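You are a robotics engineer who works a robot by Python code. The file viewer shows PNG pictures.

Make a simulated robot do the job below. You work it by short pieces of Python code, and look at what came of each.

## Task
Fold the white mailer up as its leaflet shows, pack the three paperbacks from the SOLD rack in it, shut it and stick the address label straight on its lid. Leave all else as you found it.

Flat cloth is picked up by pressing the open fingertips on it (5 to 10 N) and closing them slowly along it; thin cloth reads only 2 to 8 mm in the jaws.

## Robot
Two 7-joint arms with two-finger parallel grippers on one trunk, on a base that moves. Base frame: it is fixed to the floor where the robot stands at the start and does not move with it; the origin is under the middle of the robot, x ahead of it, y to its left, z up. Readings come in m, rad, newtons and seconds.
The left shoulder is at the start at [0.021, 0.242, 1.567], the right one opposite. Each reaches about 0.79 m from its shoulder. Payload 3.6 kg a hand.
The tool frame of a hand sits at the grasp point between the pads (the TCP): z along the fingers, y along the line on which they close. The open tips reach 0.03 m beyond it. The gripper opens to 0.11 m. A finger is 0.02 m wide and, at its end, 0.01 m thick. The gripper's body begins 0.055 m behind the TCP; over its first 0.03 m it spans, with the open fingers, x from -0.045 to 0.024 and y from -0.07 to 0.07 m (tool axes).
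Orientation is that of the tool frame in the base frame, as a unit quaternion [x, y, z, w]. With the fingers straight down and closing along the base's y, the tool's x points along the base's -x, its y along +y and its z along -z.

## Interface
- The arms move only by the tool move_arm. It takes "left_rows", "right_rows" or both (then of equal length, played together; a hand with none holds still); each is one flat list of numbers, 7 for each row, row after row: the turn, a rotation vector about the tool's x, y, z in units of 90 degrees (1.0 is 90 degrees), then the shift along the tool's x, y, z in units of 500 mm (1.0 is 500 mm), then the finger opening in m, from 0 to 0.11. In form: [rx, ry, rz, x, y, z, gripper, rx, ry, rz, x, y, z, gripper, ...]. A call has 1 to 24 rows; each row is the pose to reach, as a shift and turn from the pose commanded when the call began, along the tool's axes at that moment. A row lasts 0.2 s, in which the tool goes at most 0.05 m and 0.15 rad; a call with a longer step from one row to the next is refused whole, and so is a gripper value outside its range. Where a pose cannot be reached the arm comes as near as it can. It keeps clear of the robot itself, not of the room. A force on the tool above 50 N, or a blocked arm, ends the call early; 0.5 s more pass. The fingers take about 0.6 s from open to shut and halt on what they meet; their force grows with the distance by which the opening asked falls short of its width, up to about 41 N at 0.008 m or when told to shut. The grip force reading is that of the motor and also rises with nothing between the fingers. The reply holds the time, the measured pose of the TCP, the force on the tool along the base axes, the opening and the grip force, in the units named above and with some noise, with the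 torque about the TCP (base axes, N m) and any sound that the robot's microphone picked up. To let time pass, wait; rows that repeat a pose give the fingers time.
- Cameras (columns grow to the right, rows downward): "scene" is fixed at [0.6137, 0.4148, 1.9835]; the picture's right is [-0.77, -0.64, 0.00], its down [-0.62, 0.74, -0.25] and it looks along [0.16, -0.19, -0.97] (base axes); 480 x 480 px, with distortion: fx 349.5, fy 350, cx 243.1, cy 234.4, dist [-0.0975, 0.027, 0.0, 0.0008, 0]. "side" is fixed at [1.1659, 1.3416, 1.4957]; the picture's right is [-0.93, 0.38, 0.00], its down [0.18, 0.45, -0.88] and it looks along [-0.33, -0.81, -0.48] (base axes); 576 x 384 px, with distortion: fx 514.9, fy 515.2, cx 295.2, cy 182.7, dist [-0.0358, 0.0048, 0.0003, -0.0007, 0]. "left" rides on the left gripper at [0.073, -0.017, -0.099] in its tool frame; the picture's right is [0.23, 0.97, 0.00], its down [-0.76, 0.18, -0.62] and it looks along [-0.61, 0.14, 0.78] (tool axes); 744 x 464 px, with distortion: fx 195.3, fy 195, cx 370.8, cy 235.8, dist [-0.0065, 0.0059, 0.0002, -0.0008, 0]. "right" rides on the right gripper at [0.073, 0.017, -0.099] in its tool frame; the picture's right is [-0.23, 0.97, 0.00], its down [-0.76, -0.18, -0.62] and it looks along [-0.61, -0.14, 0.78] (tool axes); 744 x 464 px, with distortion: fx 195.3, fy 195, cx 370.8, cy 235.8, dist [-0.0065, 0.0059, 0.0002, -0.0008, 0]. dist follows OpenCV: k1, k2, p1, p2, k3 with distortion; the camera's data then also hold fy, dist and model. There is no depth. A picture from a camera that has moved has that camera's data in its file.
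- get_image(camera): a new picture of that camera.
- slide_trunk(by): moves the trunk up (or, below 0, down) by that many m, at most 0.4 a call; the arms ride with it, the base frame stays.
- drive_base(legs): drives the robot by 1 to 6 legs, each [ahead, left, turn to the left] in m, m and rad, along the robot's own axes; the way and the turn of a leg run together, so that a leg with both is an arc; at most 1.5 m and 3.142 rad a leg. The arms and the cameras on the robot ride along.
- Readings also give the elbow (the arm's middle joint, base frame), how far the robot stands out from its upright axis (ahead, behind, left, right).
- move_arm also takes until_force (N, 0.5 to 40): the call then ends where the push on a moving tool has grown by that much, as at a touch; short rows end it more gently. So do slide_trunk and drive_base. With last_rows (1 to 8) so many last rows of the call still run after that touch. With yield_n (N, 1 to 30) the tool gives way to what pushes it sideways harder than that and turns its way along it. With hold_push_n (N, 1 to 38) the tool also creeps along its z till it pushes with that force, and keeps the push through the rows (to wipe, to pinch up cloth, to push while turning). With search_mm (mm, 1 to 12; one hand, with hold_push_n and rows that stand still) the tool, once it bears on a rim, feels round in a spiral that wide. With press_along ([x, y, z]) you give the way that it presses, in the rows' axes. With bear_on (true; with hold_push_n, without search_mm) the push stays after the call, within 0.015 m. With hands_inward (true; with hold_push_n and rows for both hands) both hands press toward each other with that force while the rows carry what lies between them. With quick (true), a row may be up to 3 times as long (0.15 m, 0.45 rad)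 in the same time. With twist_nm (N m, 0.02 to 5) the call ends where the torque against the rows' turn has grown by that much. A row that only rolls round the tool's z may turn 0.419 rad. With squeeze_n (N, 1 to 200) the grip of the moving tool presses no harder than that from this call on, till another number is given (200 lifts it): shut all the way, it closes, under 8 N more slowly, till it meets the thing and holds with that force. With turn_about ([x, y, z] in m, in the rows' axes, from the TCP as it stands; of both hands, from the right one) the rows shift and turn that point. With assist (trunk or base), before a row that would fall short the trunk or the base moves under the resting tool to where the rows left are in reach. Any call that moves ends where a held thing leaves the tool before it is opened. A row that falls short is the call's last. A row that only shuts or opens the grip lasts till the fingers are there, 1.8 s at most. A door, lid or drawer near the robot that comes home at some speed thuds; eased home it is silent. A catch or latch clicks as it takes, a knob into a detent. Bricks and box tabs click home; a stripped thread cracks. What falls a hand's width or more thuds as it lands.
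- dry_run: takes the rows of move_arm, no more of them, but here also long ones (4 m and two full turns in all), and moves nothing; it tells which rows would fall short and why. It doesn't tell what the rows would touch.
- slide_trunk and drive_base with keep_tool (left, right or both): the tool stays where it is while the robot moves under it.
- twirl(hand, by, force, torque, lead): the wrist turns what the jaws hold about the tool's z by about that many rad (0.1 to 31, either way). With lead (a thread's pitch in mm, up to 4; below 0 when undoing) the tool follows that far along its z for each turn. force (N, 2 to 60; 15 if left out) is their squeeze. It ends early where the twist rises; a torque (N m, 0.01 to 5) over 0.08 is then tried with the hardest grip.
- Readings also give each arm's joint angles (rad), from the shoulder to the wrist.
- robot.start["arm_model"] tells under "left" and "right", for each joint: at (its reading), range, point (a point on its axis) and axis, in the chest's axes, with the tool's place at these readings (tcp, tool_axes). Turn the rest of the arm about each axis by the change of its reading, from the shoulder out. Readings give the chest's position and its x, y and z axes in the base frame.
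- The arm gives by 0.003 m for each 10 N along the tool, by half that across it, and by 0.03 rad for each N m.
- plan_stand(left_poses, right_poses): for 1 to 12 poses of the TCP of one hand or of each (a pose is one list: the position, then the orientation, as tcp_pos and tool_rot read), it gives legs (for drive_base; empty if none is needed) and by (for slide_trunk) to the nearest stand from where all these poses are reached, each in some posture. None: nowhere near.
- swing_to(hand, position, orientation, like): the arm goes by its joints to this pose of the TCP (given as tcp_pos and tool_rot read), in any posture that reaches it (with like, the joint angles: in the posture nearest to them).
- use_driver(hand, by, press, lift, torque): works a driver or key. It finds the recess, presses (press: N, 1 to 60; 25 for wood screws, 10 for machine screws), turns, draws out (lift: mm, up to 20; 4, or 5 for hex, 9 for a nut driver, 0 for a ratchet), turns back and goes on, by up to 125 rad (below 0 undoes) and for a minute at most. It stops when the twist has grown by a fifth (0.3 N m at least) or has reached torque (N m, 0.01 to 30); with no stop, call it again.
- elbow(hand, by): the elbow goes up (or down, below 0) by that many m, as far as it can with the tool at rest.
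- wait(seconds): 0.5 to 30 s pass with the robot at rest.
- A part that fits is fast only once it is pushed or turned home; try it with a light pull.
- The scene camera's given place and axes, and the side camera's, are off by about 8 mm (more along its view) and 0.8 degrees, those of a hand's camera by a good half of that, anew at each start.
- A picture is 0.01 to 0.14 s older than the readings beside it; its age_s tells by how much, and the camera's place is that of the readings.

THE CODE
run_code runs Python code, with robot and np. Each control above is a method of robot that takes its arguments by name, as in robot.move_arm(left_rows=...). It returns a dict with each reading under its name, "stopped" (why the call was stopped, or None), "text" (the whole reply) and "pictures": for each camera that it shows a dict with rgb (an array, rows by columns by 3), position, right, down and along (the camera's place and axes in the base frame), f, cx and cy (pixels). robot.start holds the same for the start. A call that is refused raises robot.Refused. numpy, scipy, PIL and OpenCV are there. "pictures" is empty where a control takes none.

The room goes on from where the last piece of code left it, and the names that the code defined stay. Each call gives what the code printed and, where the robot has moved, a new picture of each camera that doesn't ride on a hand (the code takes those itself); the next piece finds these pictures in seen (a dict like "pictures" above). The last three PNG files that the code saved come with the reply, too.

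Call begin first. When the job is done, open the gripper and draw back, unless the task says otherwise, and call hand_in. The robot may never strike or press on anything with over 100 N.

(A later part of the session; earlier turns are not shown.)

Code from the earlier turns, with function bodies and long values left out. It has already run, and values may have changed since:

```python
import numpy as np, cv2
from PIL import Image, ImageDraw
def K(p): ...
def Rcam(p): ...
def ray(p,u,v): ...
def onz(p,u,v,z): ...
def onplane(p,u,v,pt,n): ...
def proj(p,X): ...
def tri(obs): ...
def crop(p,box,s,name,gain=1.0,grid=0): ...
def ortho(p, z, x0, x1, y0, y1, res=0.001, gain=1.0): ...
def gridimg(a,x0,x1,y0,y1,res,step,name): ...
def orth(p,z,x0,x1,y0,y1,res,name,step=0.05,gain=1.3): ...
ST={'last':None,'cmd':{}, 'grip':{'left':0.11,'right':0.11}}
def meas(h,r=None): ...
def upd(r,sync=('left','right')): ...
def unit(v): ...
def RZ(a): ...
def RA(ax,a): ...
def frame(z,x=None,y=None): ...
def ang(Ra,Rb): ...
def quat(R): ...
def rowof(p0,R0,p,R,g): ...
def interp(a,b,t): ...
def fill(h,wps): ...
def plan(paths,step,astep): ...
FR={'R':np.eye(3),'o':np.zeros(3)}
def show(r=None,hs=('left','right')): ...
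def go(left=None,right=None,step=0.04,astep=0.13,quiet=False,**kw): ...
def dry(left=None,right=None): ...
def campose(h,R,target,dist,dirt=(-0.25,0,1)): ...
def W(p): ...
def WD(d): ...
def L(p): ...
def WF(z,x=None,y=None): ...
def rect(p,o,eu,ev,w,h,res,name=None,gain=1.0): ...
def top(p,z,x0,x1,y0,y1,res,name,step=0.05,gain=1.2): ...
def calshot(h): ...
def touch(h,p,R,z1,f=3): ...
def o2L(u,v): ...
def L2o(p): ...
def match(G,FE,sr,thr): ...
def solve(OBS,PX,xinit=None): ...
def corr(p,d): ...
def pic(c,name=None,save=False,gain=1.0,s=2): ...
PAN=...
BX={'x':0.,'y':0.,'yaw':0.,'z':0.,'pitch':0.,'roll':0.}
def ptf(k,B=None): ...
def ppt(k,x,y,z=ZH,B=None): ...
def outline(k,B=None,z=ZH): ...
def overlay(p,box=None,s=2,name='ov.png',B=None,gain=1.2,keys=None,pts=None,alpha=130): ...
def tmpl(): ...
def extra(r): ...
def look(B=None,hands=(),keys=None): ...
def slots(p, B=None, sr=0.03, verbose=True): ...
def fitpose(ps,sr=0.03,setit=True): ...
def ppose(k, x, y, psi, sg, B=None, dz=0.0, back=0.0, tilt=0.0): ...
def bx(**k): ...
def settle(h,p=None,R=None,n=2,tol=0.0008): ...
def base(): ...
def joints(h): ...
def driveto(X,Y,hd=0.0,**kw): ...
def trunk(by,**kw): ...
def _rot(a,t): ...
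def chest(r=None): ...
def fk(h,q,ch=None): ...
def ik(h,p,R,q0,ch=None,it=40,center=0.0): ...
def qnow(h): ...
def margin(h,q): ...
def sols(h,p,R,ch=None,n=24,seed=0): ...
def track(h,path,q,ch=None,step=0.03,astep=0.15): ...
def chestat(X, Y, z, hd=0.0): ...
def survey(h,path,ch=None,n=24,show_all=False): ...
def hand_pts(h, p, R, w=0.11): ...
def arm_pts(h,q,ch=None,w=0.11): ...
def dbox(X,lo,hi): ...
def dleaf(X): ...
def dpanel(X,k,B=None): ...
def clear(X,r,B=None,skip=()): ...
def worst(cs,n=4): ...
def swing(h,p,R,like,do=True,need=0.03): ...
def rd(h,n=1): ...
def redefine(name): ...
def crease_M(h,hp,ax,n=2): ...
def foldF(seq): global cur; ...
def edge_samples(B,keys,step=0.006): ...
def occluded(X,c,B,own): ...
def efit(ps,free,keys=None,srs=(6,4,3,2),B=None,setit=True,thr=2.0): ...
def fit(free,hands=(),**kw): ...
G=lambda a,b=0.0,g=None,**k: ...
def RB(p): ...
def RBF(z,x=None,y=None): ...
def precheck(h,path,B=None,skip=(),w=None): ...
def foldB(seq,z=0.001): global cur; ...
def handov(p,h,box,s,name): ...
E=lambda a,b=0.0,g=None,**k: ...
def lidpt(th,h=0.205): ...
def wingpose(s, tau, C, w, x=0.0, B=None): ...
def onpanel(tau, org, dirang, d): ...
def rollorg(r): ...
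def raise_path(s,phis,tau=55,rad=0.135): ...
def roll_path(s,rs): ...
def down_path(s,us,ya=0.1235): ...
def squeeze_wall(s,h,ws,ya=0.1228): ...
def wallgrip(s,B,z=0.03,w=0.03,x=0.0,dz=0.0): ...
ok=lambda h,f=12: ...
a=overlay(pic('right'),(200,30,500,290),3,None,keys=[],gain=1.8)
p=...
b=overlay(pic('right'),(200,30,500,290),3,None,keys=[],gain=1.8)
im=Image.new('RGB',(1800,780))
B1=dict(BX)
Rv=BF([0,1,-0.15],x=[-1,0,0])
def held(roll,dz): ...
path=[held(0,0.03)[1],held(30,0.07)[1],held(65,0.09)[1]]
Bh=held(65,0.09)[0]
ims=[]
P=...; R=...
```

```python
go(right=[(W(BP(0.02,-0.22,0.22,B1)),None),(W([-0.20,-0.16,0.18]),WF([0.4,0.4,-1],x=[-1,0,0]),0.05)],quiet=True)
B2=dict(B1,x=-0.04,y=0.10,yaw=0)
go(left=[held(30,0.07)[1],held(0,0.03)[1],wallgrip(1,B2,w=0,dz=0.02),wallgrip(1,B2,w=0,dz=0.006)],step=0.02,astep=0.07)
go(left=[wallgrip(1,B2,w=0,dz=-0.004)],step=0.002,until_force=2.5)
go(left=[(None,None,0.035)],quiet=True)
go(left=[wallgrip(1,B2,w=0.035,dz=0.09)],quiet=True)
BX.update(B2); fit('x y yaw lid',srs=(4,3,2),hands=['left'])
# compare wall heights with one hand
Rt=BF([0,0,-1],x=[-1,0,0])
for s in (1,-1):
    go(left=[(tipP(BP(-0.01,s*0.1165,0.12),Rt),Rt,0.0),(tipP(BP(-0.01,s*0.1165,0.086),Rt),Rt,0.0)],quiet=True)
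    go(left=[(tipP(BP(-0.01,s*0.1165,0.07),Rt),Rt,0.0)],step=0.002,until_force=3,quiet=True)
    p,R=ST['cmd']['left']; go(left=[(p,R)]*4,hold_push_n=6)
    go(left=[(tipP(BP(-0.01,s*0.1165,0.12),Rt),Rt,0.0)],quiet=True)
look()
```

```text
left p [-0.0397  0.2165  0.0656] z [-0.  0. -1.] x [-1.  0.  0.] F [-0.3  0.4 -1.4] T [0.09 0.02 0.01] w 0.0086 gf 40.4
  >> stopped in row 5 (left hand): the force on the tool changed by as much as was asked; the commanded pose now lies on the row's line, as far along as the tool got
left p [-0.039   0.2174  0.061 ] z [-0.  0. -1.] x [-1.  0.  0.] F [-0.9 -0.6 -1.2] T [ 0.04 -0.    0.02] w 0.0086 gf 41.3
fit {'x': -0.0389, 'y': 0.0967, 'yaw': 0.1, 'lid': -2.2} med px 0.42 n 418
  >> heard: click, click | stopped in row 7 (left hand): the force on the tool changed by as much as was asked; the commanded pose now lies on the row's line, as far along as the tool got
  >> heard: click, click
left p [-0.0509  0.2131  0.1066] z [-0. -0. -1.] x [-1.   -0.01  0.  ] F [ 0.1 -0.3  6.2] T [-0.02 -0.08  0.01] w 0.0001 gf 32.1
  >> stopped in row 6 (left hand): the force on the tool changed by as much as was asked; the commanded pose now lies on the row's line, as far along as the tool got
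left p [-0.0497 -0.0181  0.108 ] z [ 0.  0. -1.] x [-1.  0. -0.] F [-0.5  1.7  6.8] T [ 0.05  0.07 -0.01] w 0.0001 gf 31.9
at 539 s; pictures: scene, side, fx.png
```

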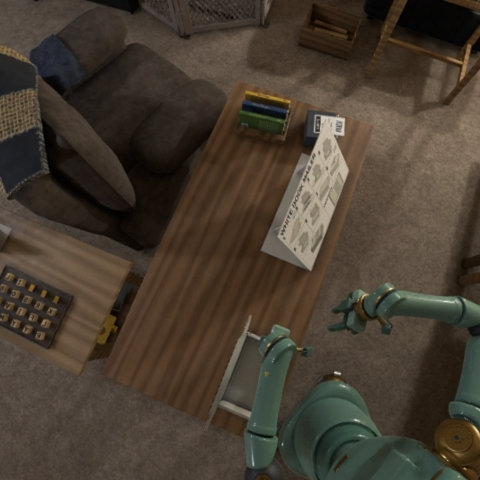

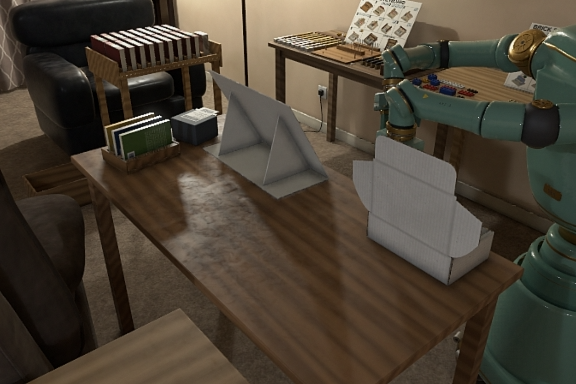

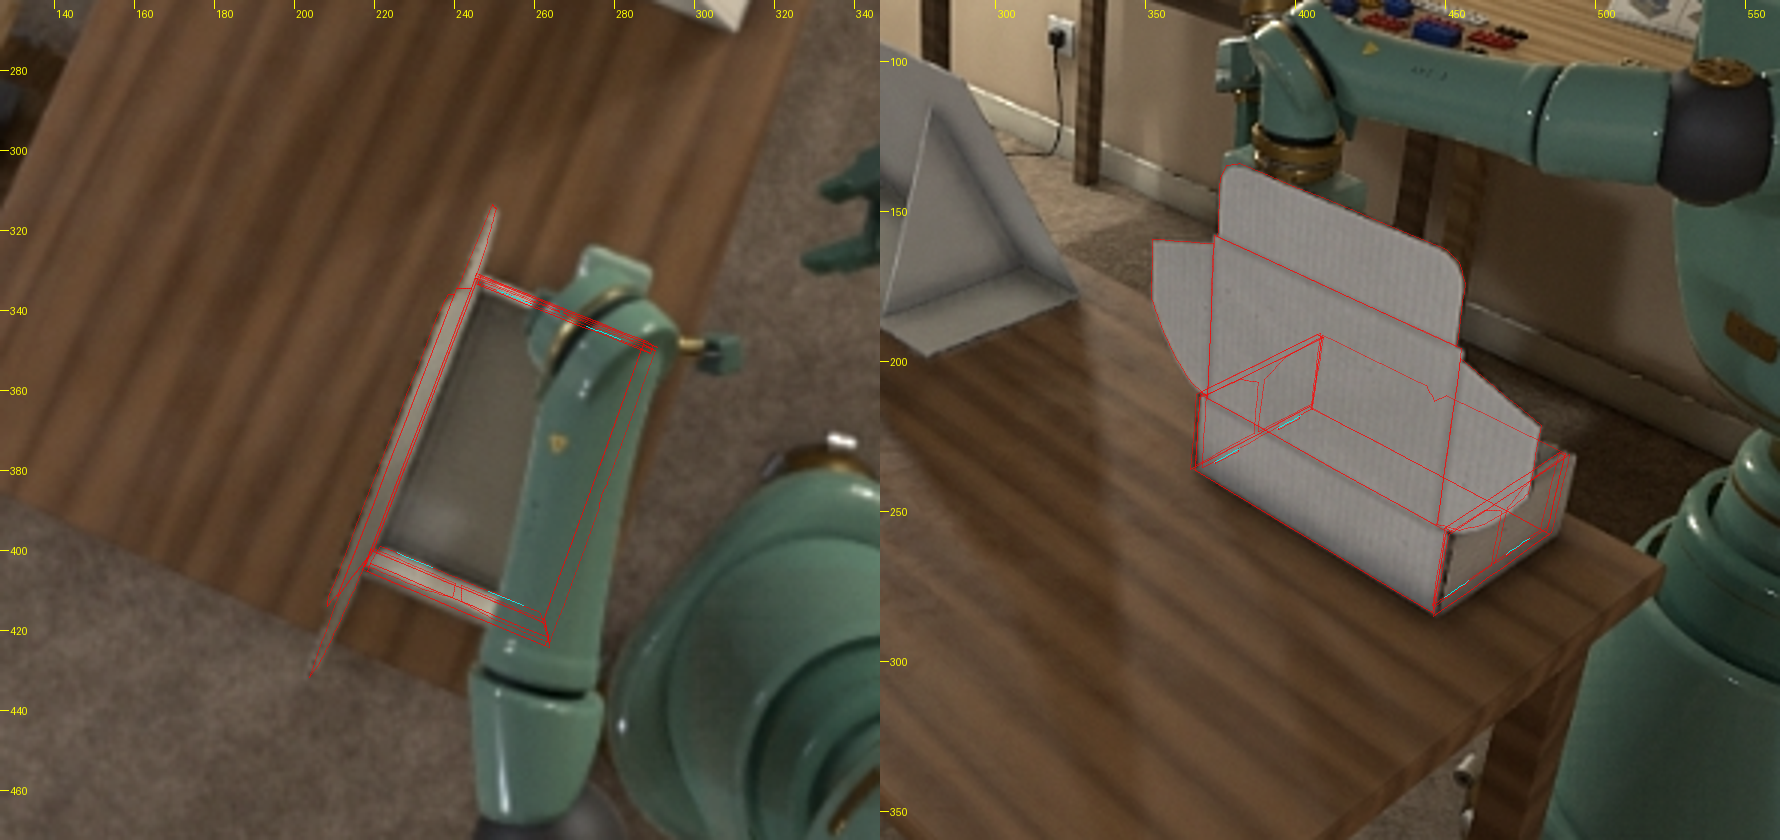

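```python
def seat(h,s,forces,x=-0.005,tilt=14,y=0.1155):
    t=np.radians(tilt); R=BF([0,s*np.sin(t),-np.cos(t)],x=[-1,0,0])
    go(**{h:[(tipP(BP(x,s*y,0.12),R),R,0.0),(tipP(BP(x,s*y,0.086),R),R,0.0)]},quiet=True)
    go(**{h:[(tipP(BP(x,s*y,0.07),R),R,0.0)]},step=0.002,until_force=2)
    for f in forces:
        p,R=ST['cmd'][h]; go(**{h:[(p,R)]*5},hold_push_n=f,press_along=[float(v) for v in R.T@[0,0,-1.]])
    go(**{h:[(tipP(BP(x,s*y,0.12),R),R,0.0)]},quiet=True)
seat('left',-1,(3,6,10,15,22,3))
```

```text
>> stopped in row 5 (left hand): the force on the tool changed by as much as was asked; the commanded pose now lies on the row's line, as far along as the tool got
left p [-0.0431 -0.0115  0.108 ] z [ 0.   -0.24 -0.97] x [-1. -0. -0.] F [ 0.3 -0.1  0. ] T [0.03 0.04 0.01] w 0.0001 gf 31.5
left p [-0.0428 -0.0118  0.1076] z [ 0.   -0.24 -0.97] x [-1. -0. -0.] F [-0.9  1.9  4.4] T [ 0.01 -0.    0.  ] w 0.0001 gf 31.7
left p [-0.0428 -0.0117  0.1075] z [ 0.   -0.25 -0.97] x [-1.   -0.01 -0.  ] F [ 0.9 -0.8  5.2] T [-0.05  0.01 -0.01] w 0.0001 gf 31.8
left p [-0.0441 -0.0117  0.1079] z [ 0.   -0.25 -0.97] x [-1.   -0.01 -0.  ] F [-0.5 -0.7  9.3] T [-0.06 -0.06 -0.01] w 0.0001 gf 31.6
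left p [-0.0441 -0.0117  0.1078] z [ 0.   -0.25 -0.97] x [-1.   -0.01 -0.  ] F [ 1.8 -1.2 13. ] T [-0.04  0.02 -0.01] w 0.0001 gf 31.7
left p [-0.0441 -0.0116  0.1077] z [ 0.   -0.25 -0.97] x [-1. -0. -0.] F [ 1.9  0.6 21.6] T [-0.11 -0.04 -0.05] w 0.0001 gf 31.6
left p [-0.044  -0.0121  0.108 ] z [ 0.   -0.24 -0.97] x [-1.   -0.01 -0.  ] F [-1.7  0.9  3.9] T [-0.03  0.03 -0.02] w 0.0001 gf 32.3
at 549 s; pictures: scene, side
```

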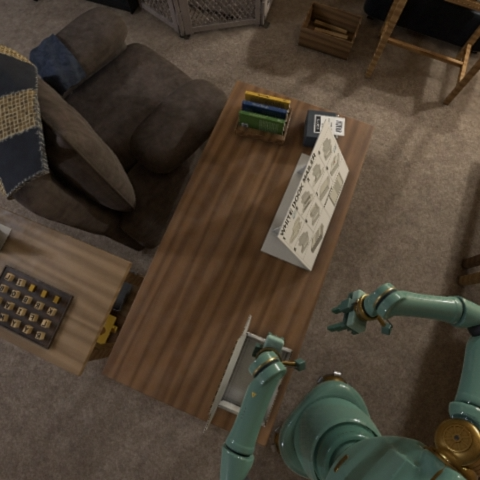

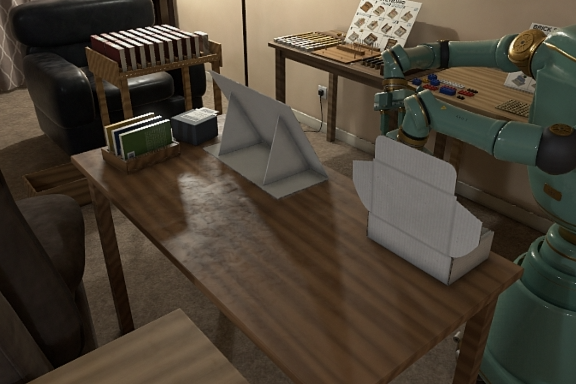

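```python
seat('left',1,(3,6,10,15,22,3))
seat('left',1,(3,6),tilt=0,y=0.1165,x=-0.01)
```

```text
>> stopped in row 6 (left hand): the force on the tool changed by as much as was asked; the commanded pose now lies on the row's line, as far along as the tool got
left p [-0.0435  0.2052  0.1069] z [ 0.    0.24 -0.97] x [-1.  0.  0.] F [-0.3 -0.4  1.5] T [-0.02 -0.02 -0.02] w 0.0001 gf 31.3
left p [-0.0435  0.205   0.1065] z [ 0.    0.24 -0.97] x [-1.  0.  0.] F [-0.5  0.7  2.9] T [ 0.03 -0.02  0.02] w 0.0001 gf 31.7
left p [-0.0435  0.2052  0.1064] z [ 0.    0.24 -0.97] x [-1.  0.  0.] F [-0.8 -1.   6.4] T [0.06 0.04 0.02] w 0.0001 gf 32.2
left p [-0.0437  0.2042  0.1052] z [ 0.    0.24 -0.97] x [-1.  0.  0.] F [-0.3  0.5  9. ] T [ 0.07 -0.04  0.  ] w 0.0001 gf 31.7
left p [-0.0437  0.2041  0.105 ] z [ 0.    0.24 -0.97] x [-1.  0.  0.] F [-0.2  0.3 16.6] T [ 0.17 -0.06 -0.02] w 0.0001 gf 31.9
left p [-0.0434  0.2031  0.1042] z [ 0.    0.24 -0.97] x [-1.  0.  0.] F [-0.9  1.2 21.9] T [ 0.26  0.19 -0.06] w 0.0001 gf 31.7
left p [-0.0436  0.2056  0.1039] z [ 0.    0.24 -0.97] x [-1.  0.  0.] F [ 0.3 -1.3  3.5] T [-0.01 -0.04  0.04] w 0.0001 gf 31.5
  >> stopped in row 6 (left hand): the force on the tool changed by as much as was asked; the commanded pose now lies on the row's line, as far along as the tool got
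left p [-0.0487  0.2114  0.1049] z [ 0. -0. -1.] x [-1. -0. -0.] F [ 0.7 -0.1  0.3] T [0.   0.   0.05] w 0.0001 gf 31.7
left p [-0.0488  0.2114  0.1045] z [ 0. -0. -1.] x [-1. -0. -0.] F [-0.2 -1.   3.6] T [0.01 0.01 0.  ] w 0.0001 gf 32.3
left p [-0.0487  0.2113  0.1045] z [ 0. -0. -1.] x [-1. -0. -0.] F [-0.4  0.8  5.7] T [0.07 0.01 0.  ] w 0.0001 gf 31.7
at 568 s; pictures: scene, side
```

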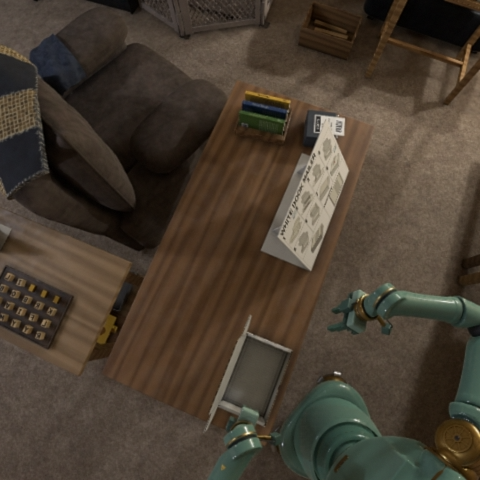

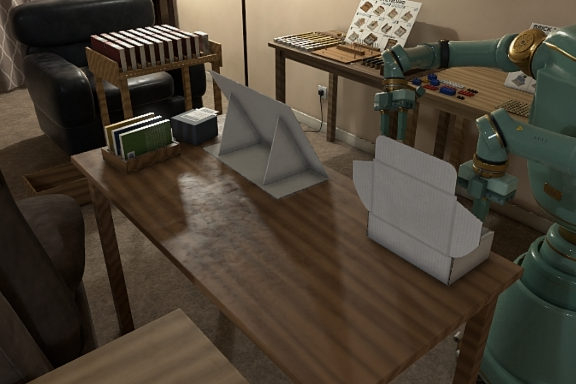

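```python
CAMO={'left':np.array([0.073,-0.017,-0.099]),'right':np.array([0.073,0.017,-0.099])}
def footpose(h,s,yc=0.0,zc=0.078,pitch=27,xc=0.0):
    t=np.radians(pitch); R=BF([0,s*np.cos(t),-np.sin(t)],x=[0,0,-1]); return (W(BP(xc,s*yc,zc))-R@CAMO[h],R,0.09)
def footpic(h,s):
    P=pic(h); return rect(P,W(BP(-0.08*s*-1,s*0.113,0.02)),WD(RZ(BX['yaw'])@[-s,0,0]),[0,0,-1],0.16,0.03,0.0001,None,2.0),P
fp=footpose('left',-1,yc=0.0,xc=0.0,zc=0.088)
print(worst([clear(*hand_pts('left',*fp))]))
up=(fp[0]+[0,0,0.06],fp[1],0.09)
precheck('left',[(W(BP(-0.03,0.05,0.19)),BF([0,-0.6,-1],x=[-1,1,0]),0.09),up,fp]); dry(left=[(W(BP(-0.03,0.05,0.19)),BF([0,-0.6,-1],x=[-1,1,0]),0.09),up,fp])
```

```text
[('lid', -0.006), ('dR', 0.001), ('MR', 0.018), ('SR', 0.019)]
  ik err 0.0 marg 0.47 qend [ 1.15  0.23 -1.28  1.37  1.36 -0.57 -0.14]
  clear [('lid', -0.006), ('T', 0.001), ('dR', 0.001), ('MR', 0.018)]
dry: every row is in reach
at 568 s; pictures: scene, side
```

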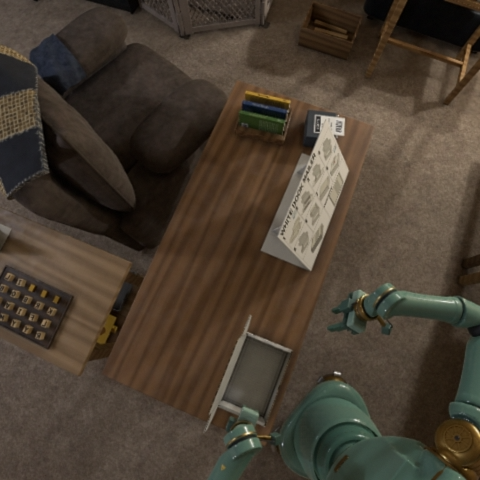

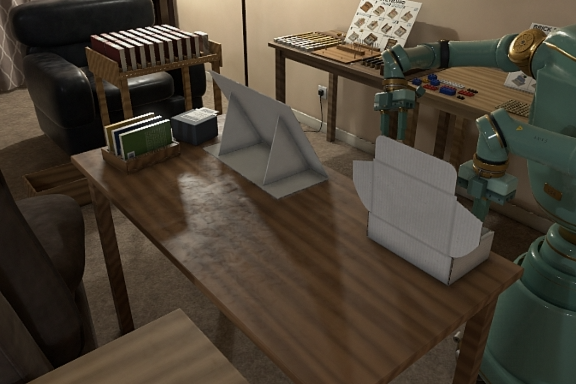

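```python
go(left=[(W([-0.13,0.38,0.18]),WF([0,0,-1],x=[-1,0.3,0]),0.05)],quiet=True)
driveto(-0.53,0.29,0); driveto(-0.52,0.10,0); show()
fit('x y yaw',srs=(4,3,2),hands=['left'])
fp=footpose('left',-1,yc=0.0,xc=-0.025,zc=0.085); up=(fp[0]+[0,0,0.06],fp[1],0.09)
pa=[(W(BP(-0.06,0.08,0.19)),BF([0,-0.6,-1],x=[-1,1,0]),0.09),up,fp]
precheck('left',pa); r=dry(left=pa)
if 'every row' in r['text']:
    go(left=pa,step=0.025); aR,PR_=footpic('left',-1); Image.fromarray(aR).save('a.png'); overlay(PR_,(100,0,640,300),3,'b.png',gain=1.8,keys=[])
    go(left=[up,pa[0],(W(BP(-0.08,0.27,0.19)),BF([0,0,-1],x=[-1,0.3,0]),0.05)],quiet=True)
```

```text
>> left hand out of reach, approached as far as the arm can: row 5 (row 5: joint 4 at its end (1 is at the shoulder); short by 0.009 m and 0.017 rad)
  off left 0.0094 0.014
base L [-0.528   0.2891] hd 0.2 chest [-0.4582  0.2883  0.385 ] elb [-0.259   0.789   0.3827] [-0.3534 -0.2461  0.3069]
base L [-0.5202  0.0932] hd -0.1 chest [-0.4514  0.0945  0.3848] elb [-0.2518  0.5906  0.3796] [-0.3484 -0.4414  0.3097]
left p [-0.1917  0.3104  0.18  ] z [-0.  0. -1.] x [-0.99 -0.1   0.  ] F [ 0.6 -0.7  0. ] T [ 0.04 -0.   -0.01] w 0.0494 gf 0.1
right p [-0.0636 -0.2109  0.1792] z [ 0.19  0.45 -0.87] x [-0.92 -0.22 -0.32] F [-1.3  0.6  0.3] T [ 0.02 -0.01  0.04] w 0.0498 gf 0.1
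fit {'x': -0.0407, 'y': 0.0979, 'yaw': -0.3} med px 0.51 n 410
  ik err 0.008 marg 0.03 qend [ 0.98  0.26 -1.14  1.56  1.71 -0.9  -0.51]
  clear [('MR', 0.015), ('SR', 0.016), ('eBR', 0.018), ('IR', 0.018)]
dry: every row is in reach
left p [-0.0507 -0.0236  0.104 ] z [-0.   -0.89 -0.45] x [-0.    0.45 -0.89] F [-0.2  0.1  0.4] T [-0.    0.02 -0.02] w 0.0894 gf 0.1
at 581 s; pictures: scene, side, a.png, b.png
```

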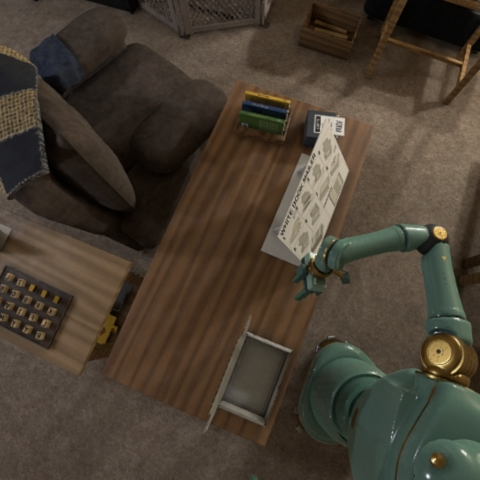

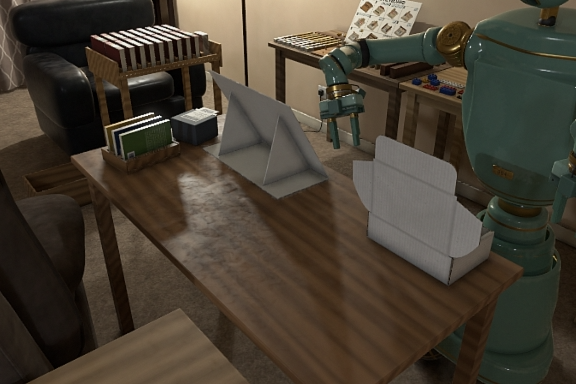

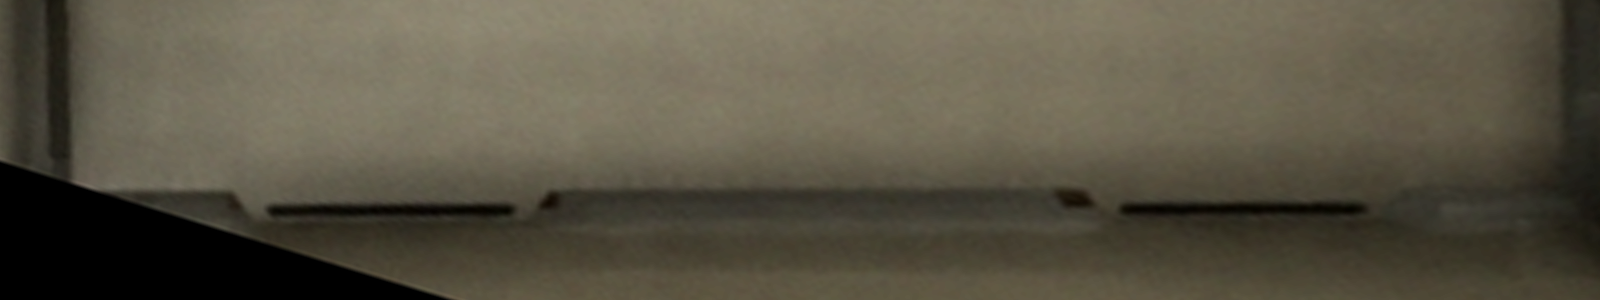

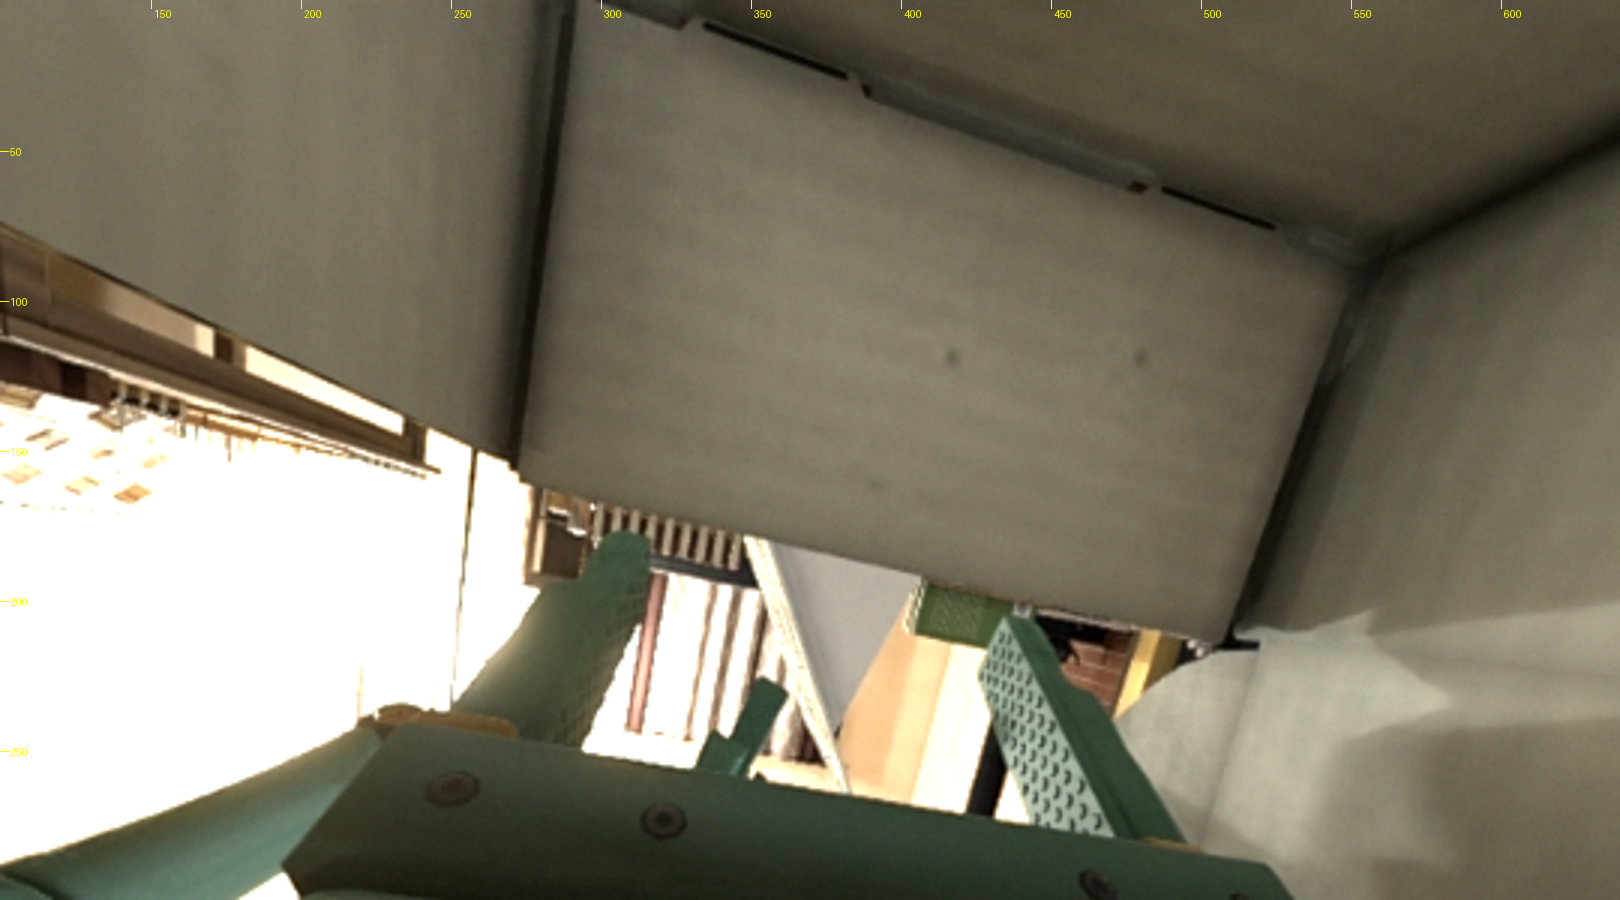

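```python
fp=footpose('right',1,yc=0.0,xc=-0.025,zc=0.085); up=(fp[0]+[0,0,0.06],fp[1],0.09)
paR=[(W(BP(-0.06,-0.08,0.19)),BF([0,0.6,-1],x=[-1,-1,0]),0.09),up,fp]
precheck('right',paR,arm=True); r=dry(right=paR)
if 'every row' in r['text']:
    go(right=paR,step=0.025); aL,PL_=footpic('right',1); Image.fromarray(np.vstack([aR,aL])).save('a.png'); overlay(PL_,(100,0,640,300),3,'b.png',gain=1.5,keys=[])
    go(right=[up,paR[0]],quiet=True)
```

```text
ik err 0.0 marg 0.34 qend [ 0.78  0.1  -0.83  1.54  1.57 -1.19 -0.47]
  clear [('ML', 0.015), ('SL', 0.016), ('eBL', 0.018), ('IL', 0.018)]
  arm [('lid', 0.044), ('MR', 0.048), ('SR', 0.048), ('T', 0.048)]
dry: every row is in reach
right p [-0.0472  0.2206  0.1043] z [ 0.    0.89 -0.45] x [ 0.   -0.45 -0.89] F [ 0.7 -1.1 -0.1] T [ 0.01 -0.01  0.01] w 0.09 gf 0.0
at 588 s; pictures: scene, side, a.png, b.png
```

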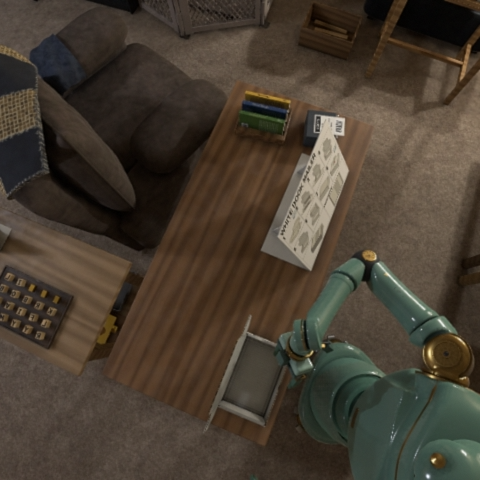

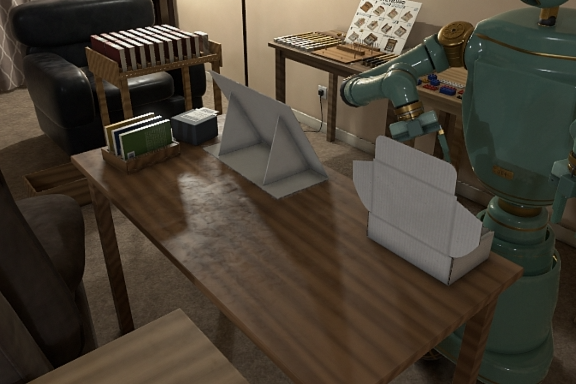

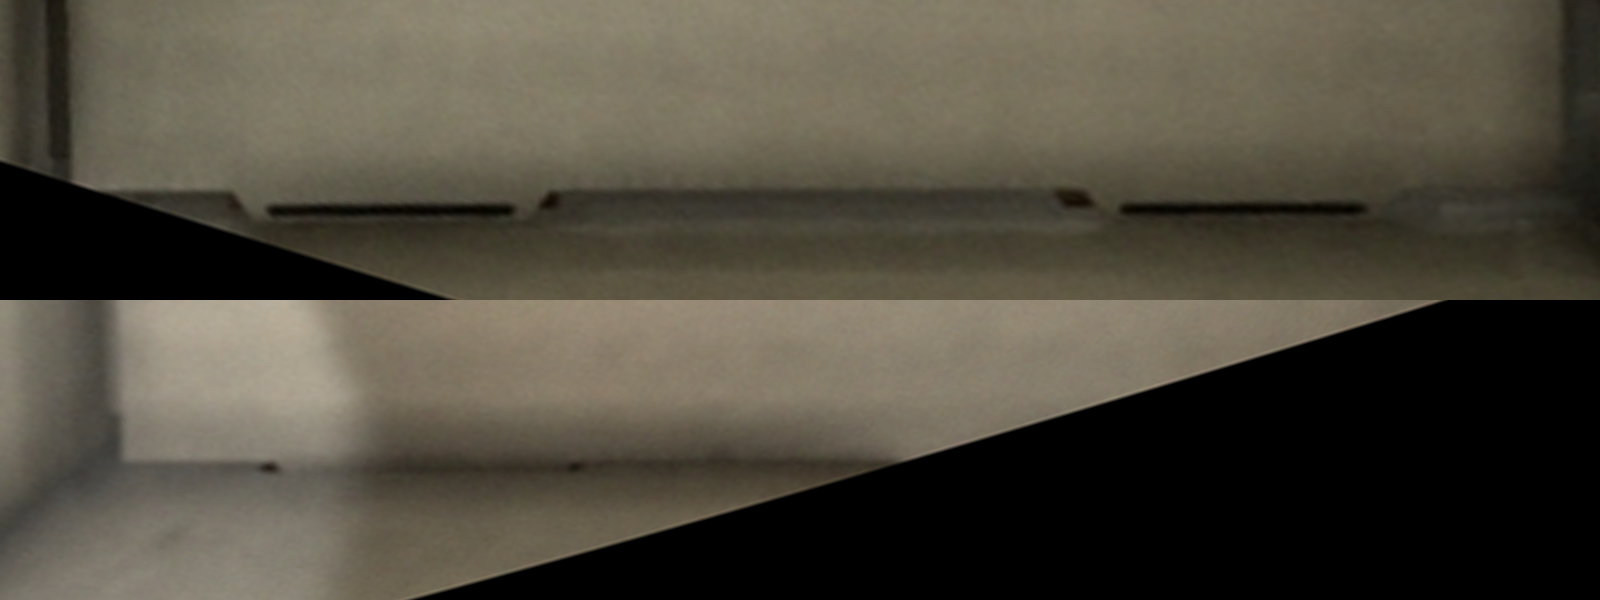

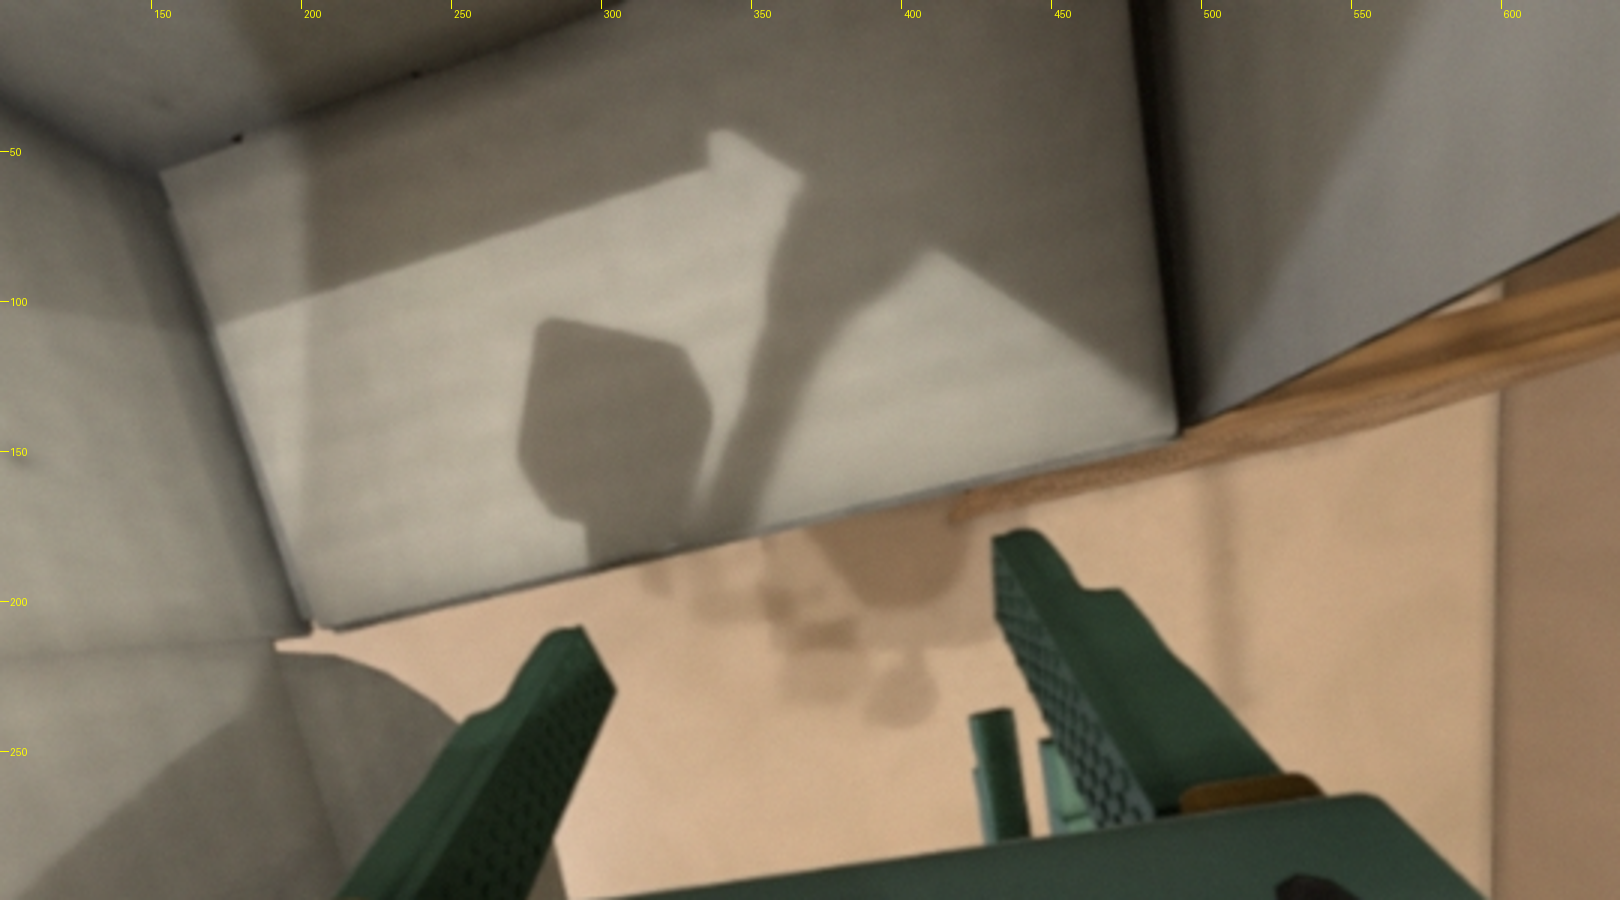

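```python
t=np.radians(30); Rq=BF([np.sin(t),0,-np.cos(t)],x=[-1,0,0]); pq=tipP(BP(-0.012,-0.1172,0.026),Rq)
print(worst([clear(*hand_pts('right',pq,Rq,0.03))],6))
t=np.radians(20); Rl=BF([0.05,-np.sin(t),-np.cos(t)],x=[-1,0,0]); pl=tipP(BP(0.032,-0.1150,0.079),Rl)
print(worst([clear(*hand_pts('left',pl,Rl,0.0))],6))
Xa,ra=hand_pts('right',pq,Rq,0.01); Xb,rb=hand_pts('left',pl,Rl,0); print('hands',(np.linalg.norm(Xa[:,None]-Xb[None],axis=2)-ra[:,None]-rb[None]).min())
pa=[(pq-0.09*Rq[:,2]+[0,0,0.02],Rq,0.03),(pq,Rq,0.03)]
precheck('right',pa); r=dry(right=pa)
if 'every row' in r['text']:
    go(right=pa,step=0.02)
    go(right=[(None,None,0.0)],squeeze_n=41)
    pb=[(W(BP(-0.02,0.08,0.17)),BF([0.05,-0.2,-1],x=[-1,0,0]),0.0),(pl+WD([0,0.03,0.04]),Rl,0.0),(pl+[0,0,0.008],Rl,0.0)]
    precheck('left',pb,arm=True); dry(left=pb+[(pl-[0,0,0.005],Rl)])
```

```text
[('SR', 0.01), ('IR', 0.011), ('MR', 0.011), ('eFR', 0.013), ('F', 0.016), ('eBR', 0.017)]
[('MR', 0.003), ('IR', 0.003), ('SR', 0.005), ('eBR', 0.005), ('lid', 0.01), ('dR', 0.015)]
hands -0.00742697189598953
  ik err 0.0 marg 0.09 qend [ 1.09  0.61 -1.44  2.14  1.07 -1.91  2.07]
  clear [('SR', 0.01), ('IR', 0.011), ('MR', 0.011), ('eFR', 0.013)]
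dry: every row is in reach
right p [-0.0695 -0.0211  0.0554] z [ 0.5  -0.   -0.87] x [-0.87  0.   -0.5 ] F [-0.4 -0.7  0. ] T [ 0.01 -0.01  0.01] w 0.0298 gf 0.2
right p [-0.0698 -0.0216  0.0552] z [ 0.5   0.   -0.87] x [-0.87  0.   -0.5 ] F [ 0.8  0.3 -0.2] T [-0.11  0.05  0.02] w 0.0084 gf 40.9
  ik err 0.0 marg 0.27 qend [ 1.49  0.06 -1.49  1.35  1.77 -1.46  1.69]
  clear [('MR', 0.009), ('IR', 0.01), ('lid', 0.01), ('eBR', 0.012)]
  arm [('T', 0.022), ('lid', 0.047), ('dR', 0.074), ('dL', 0.094)]
dry: every row is in reach
at 592 s; pictures: scene, side
```

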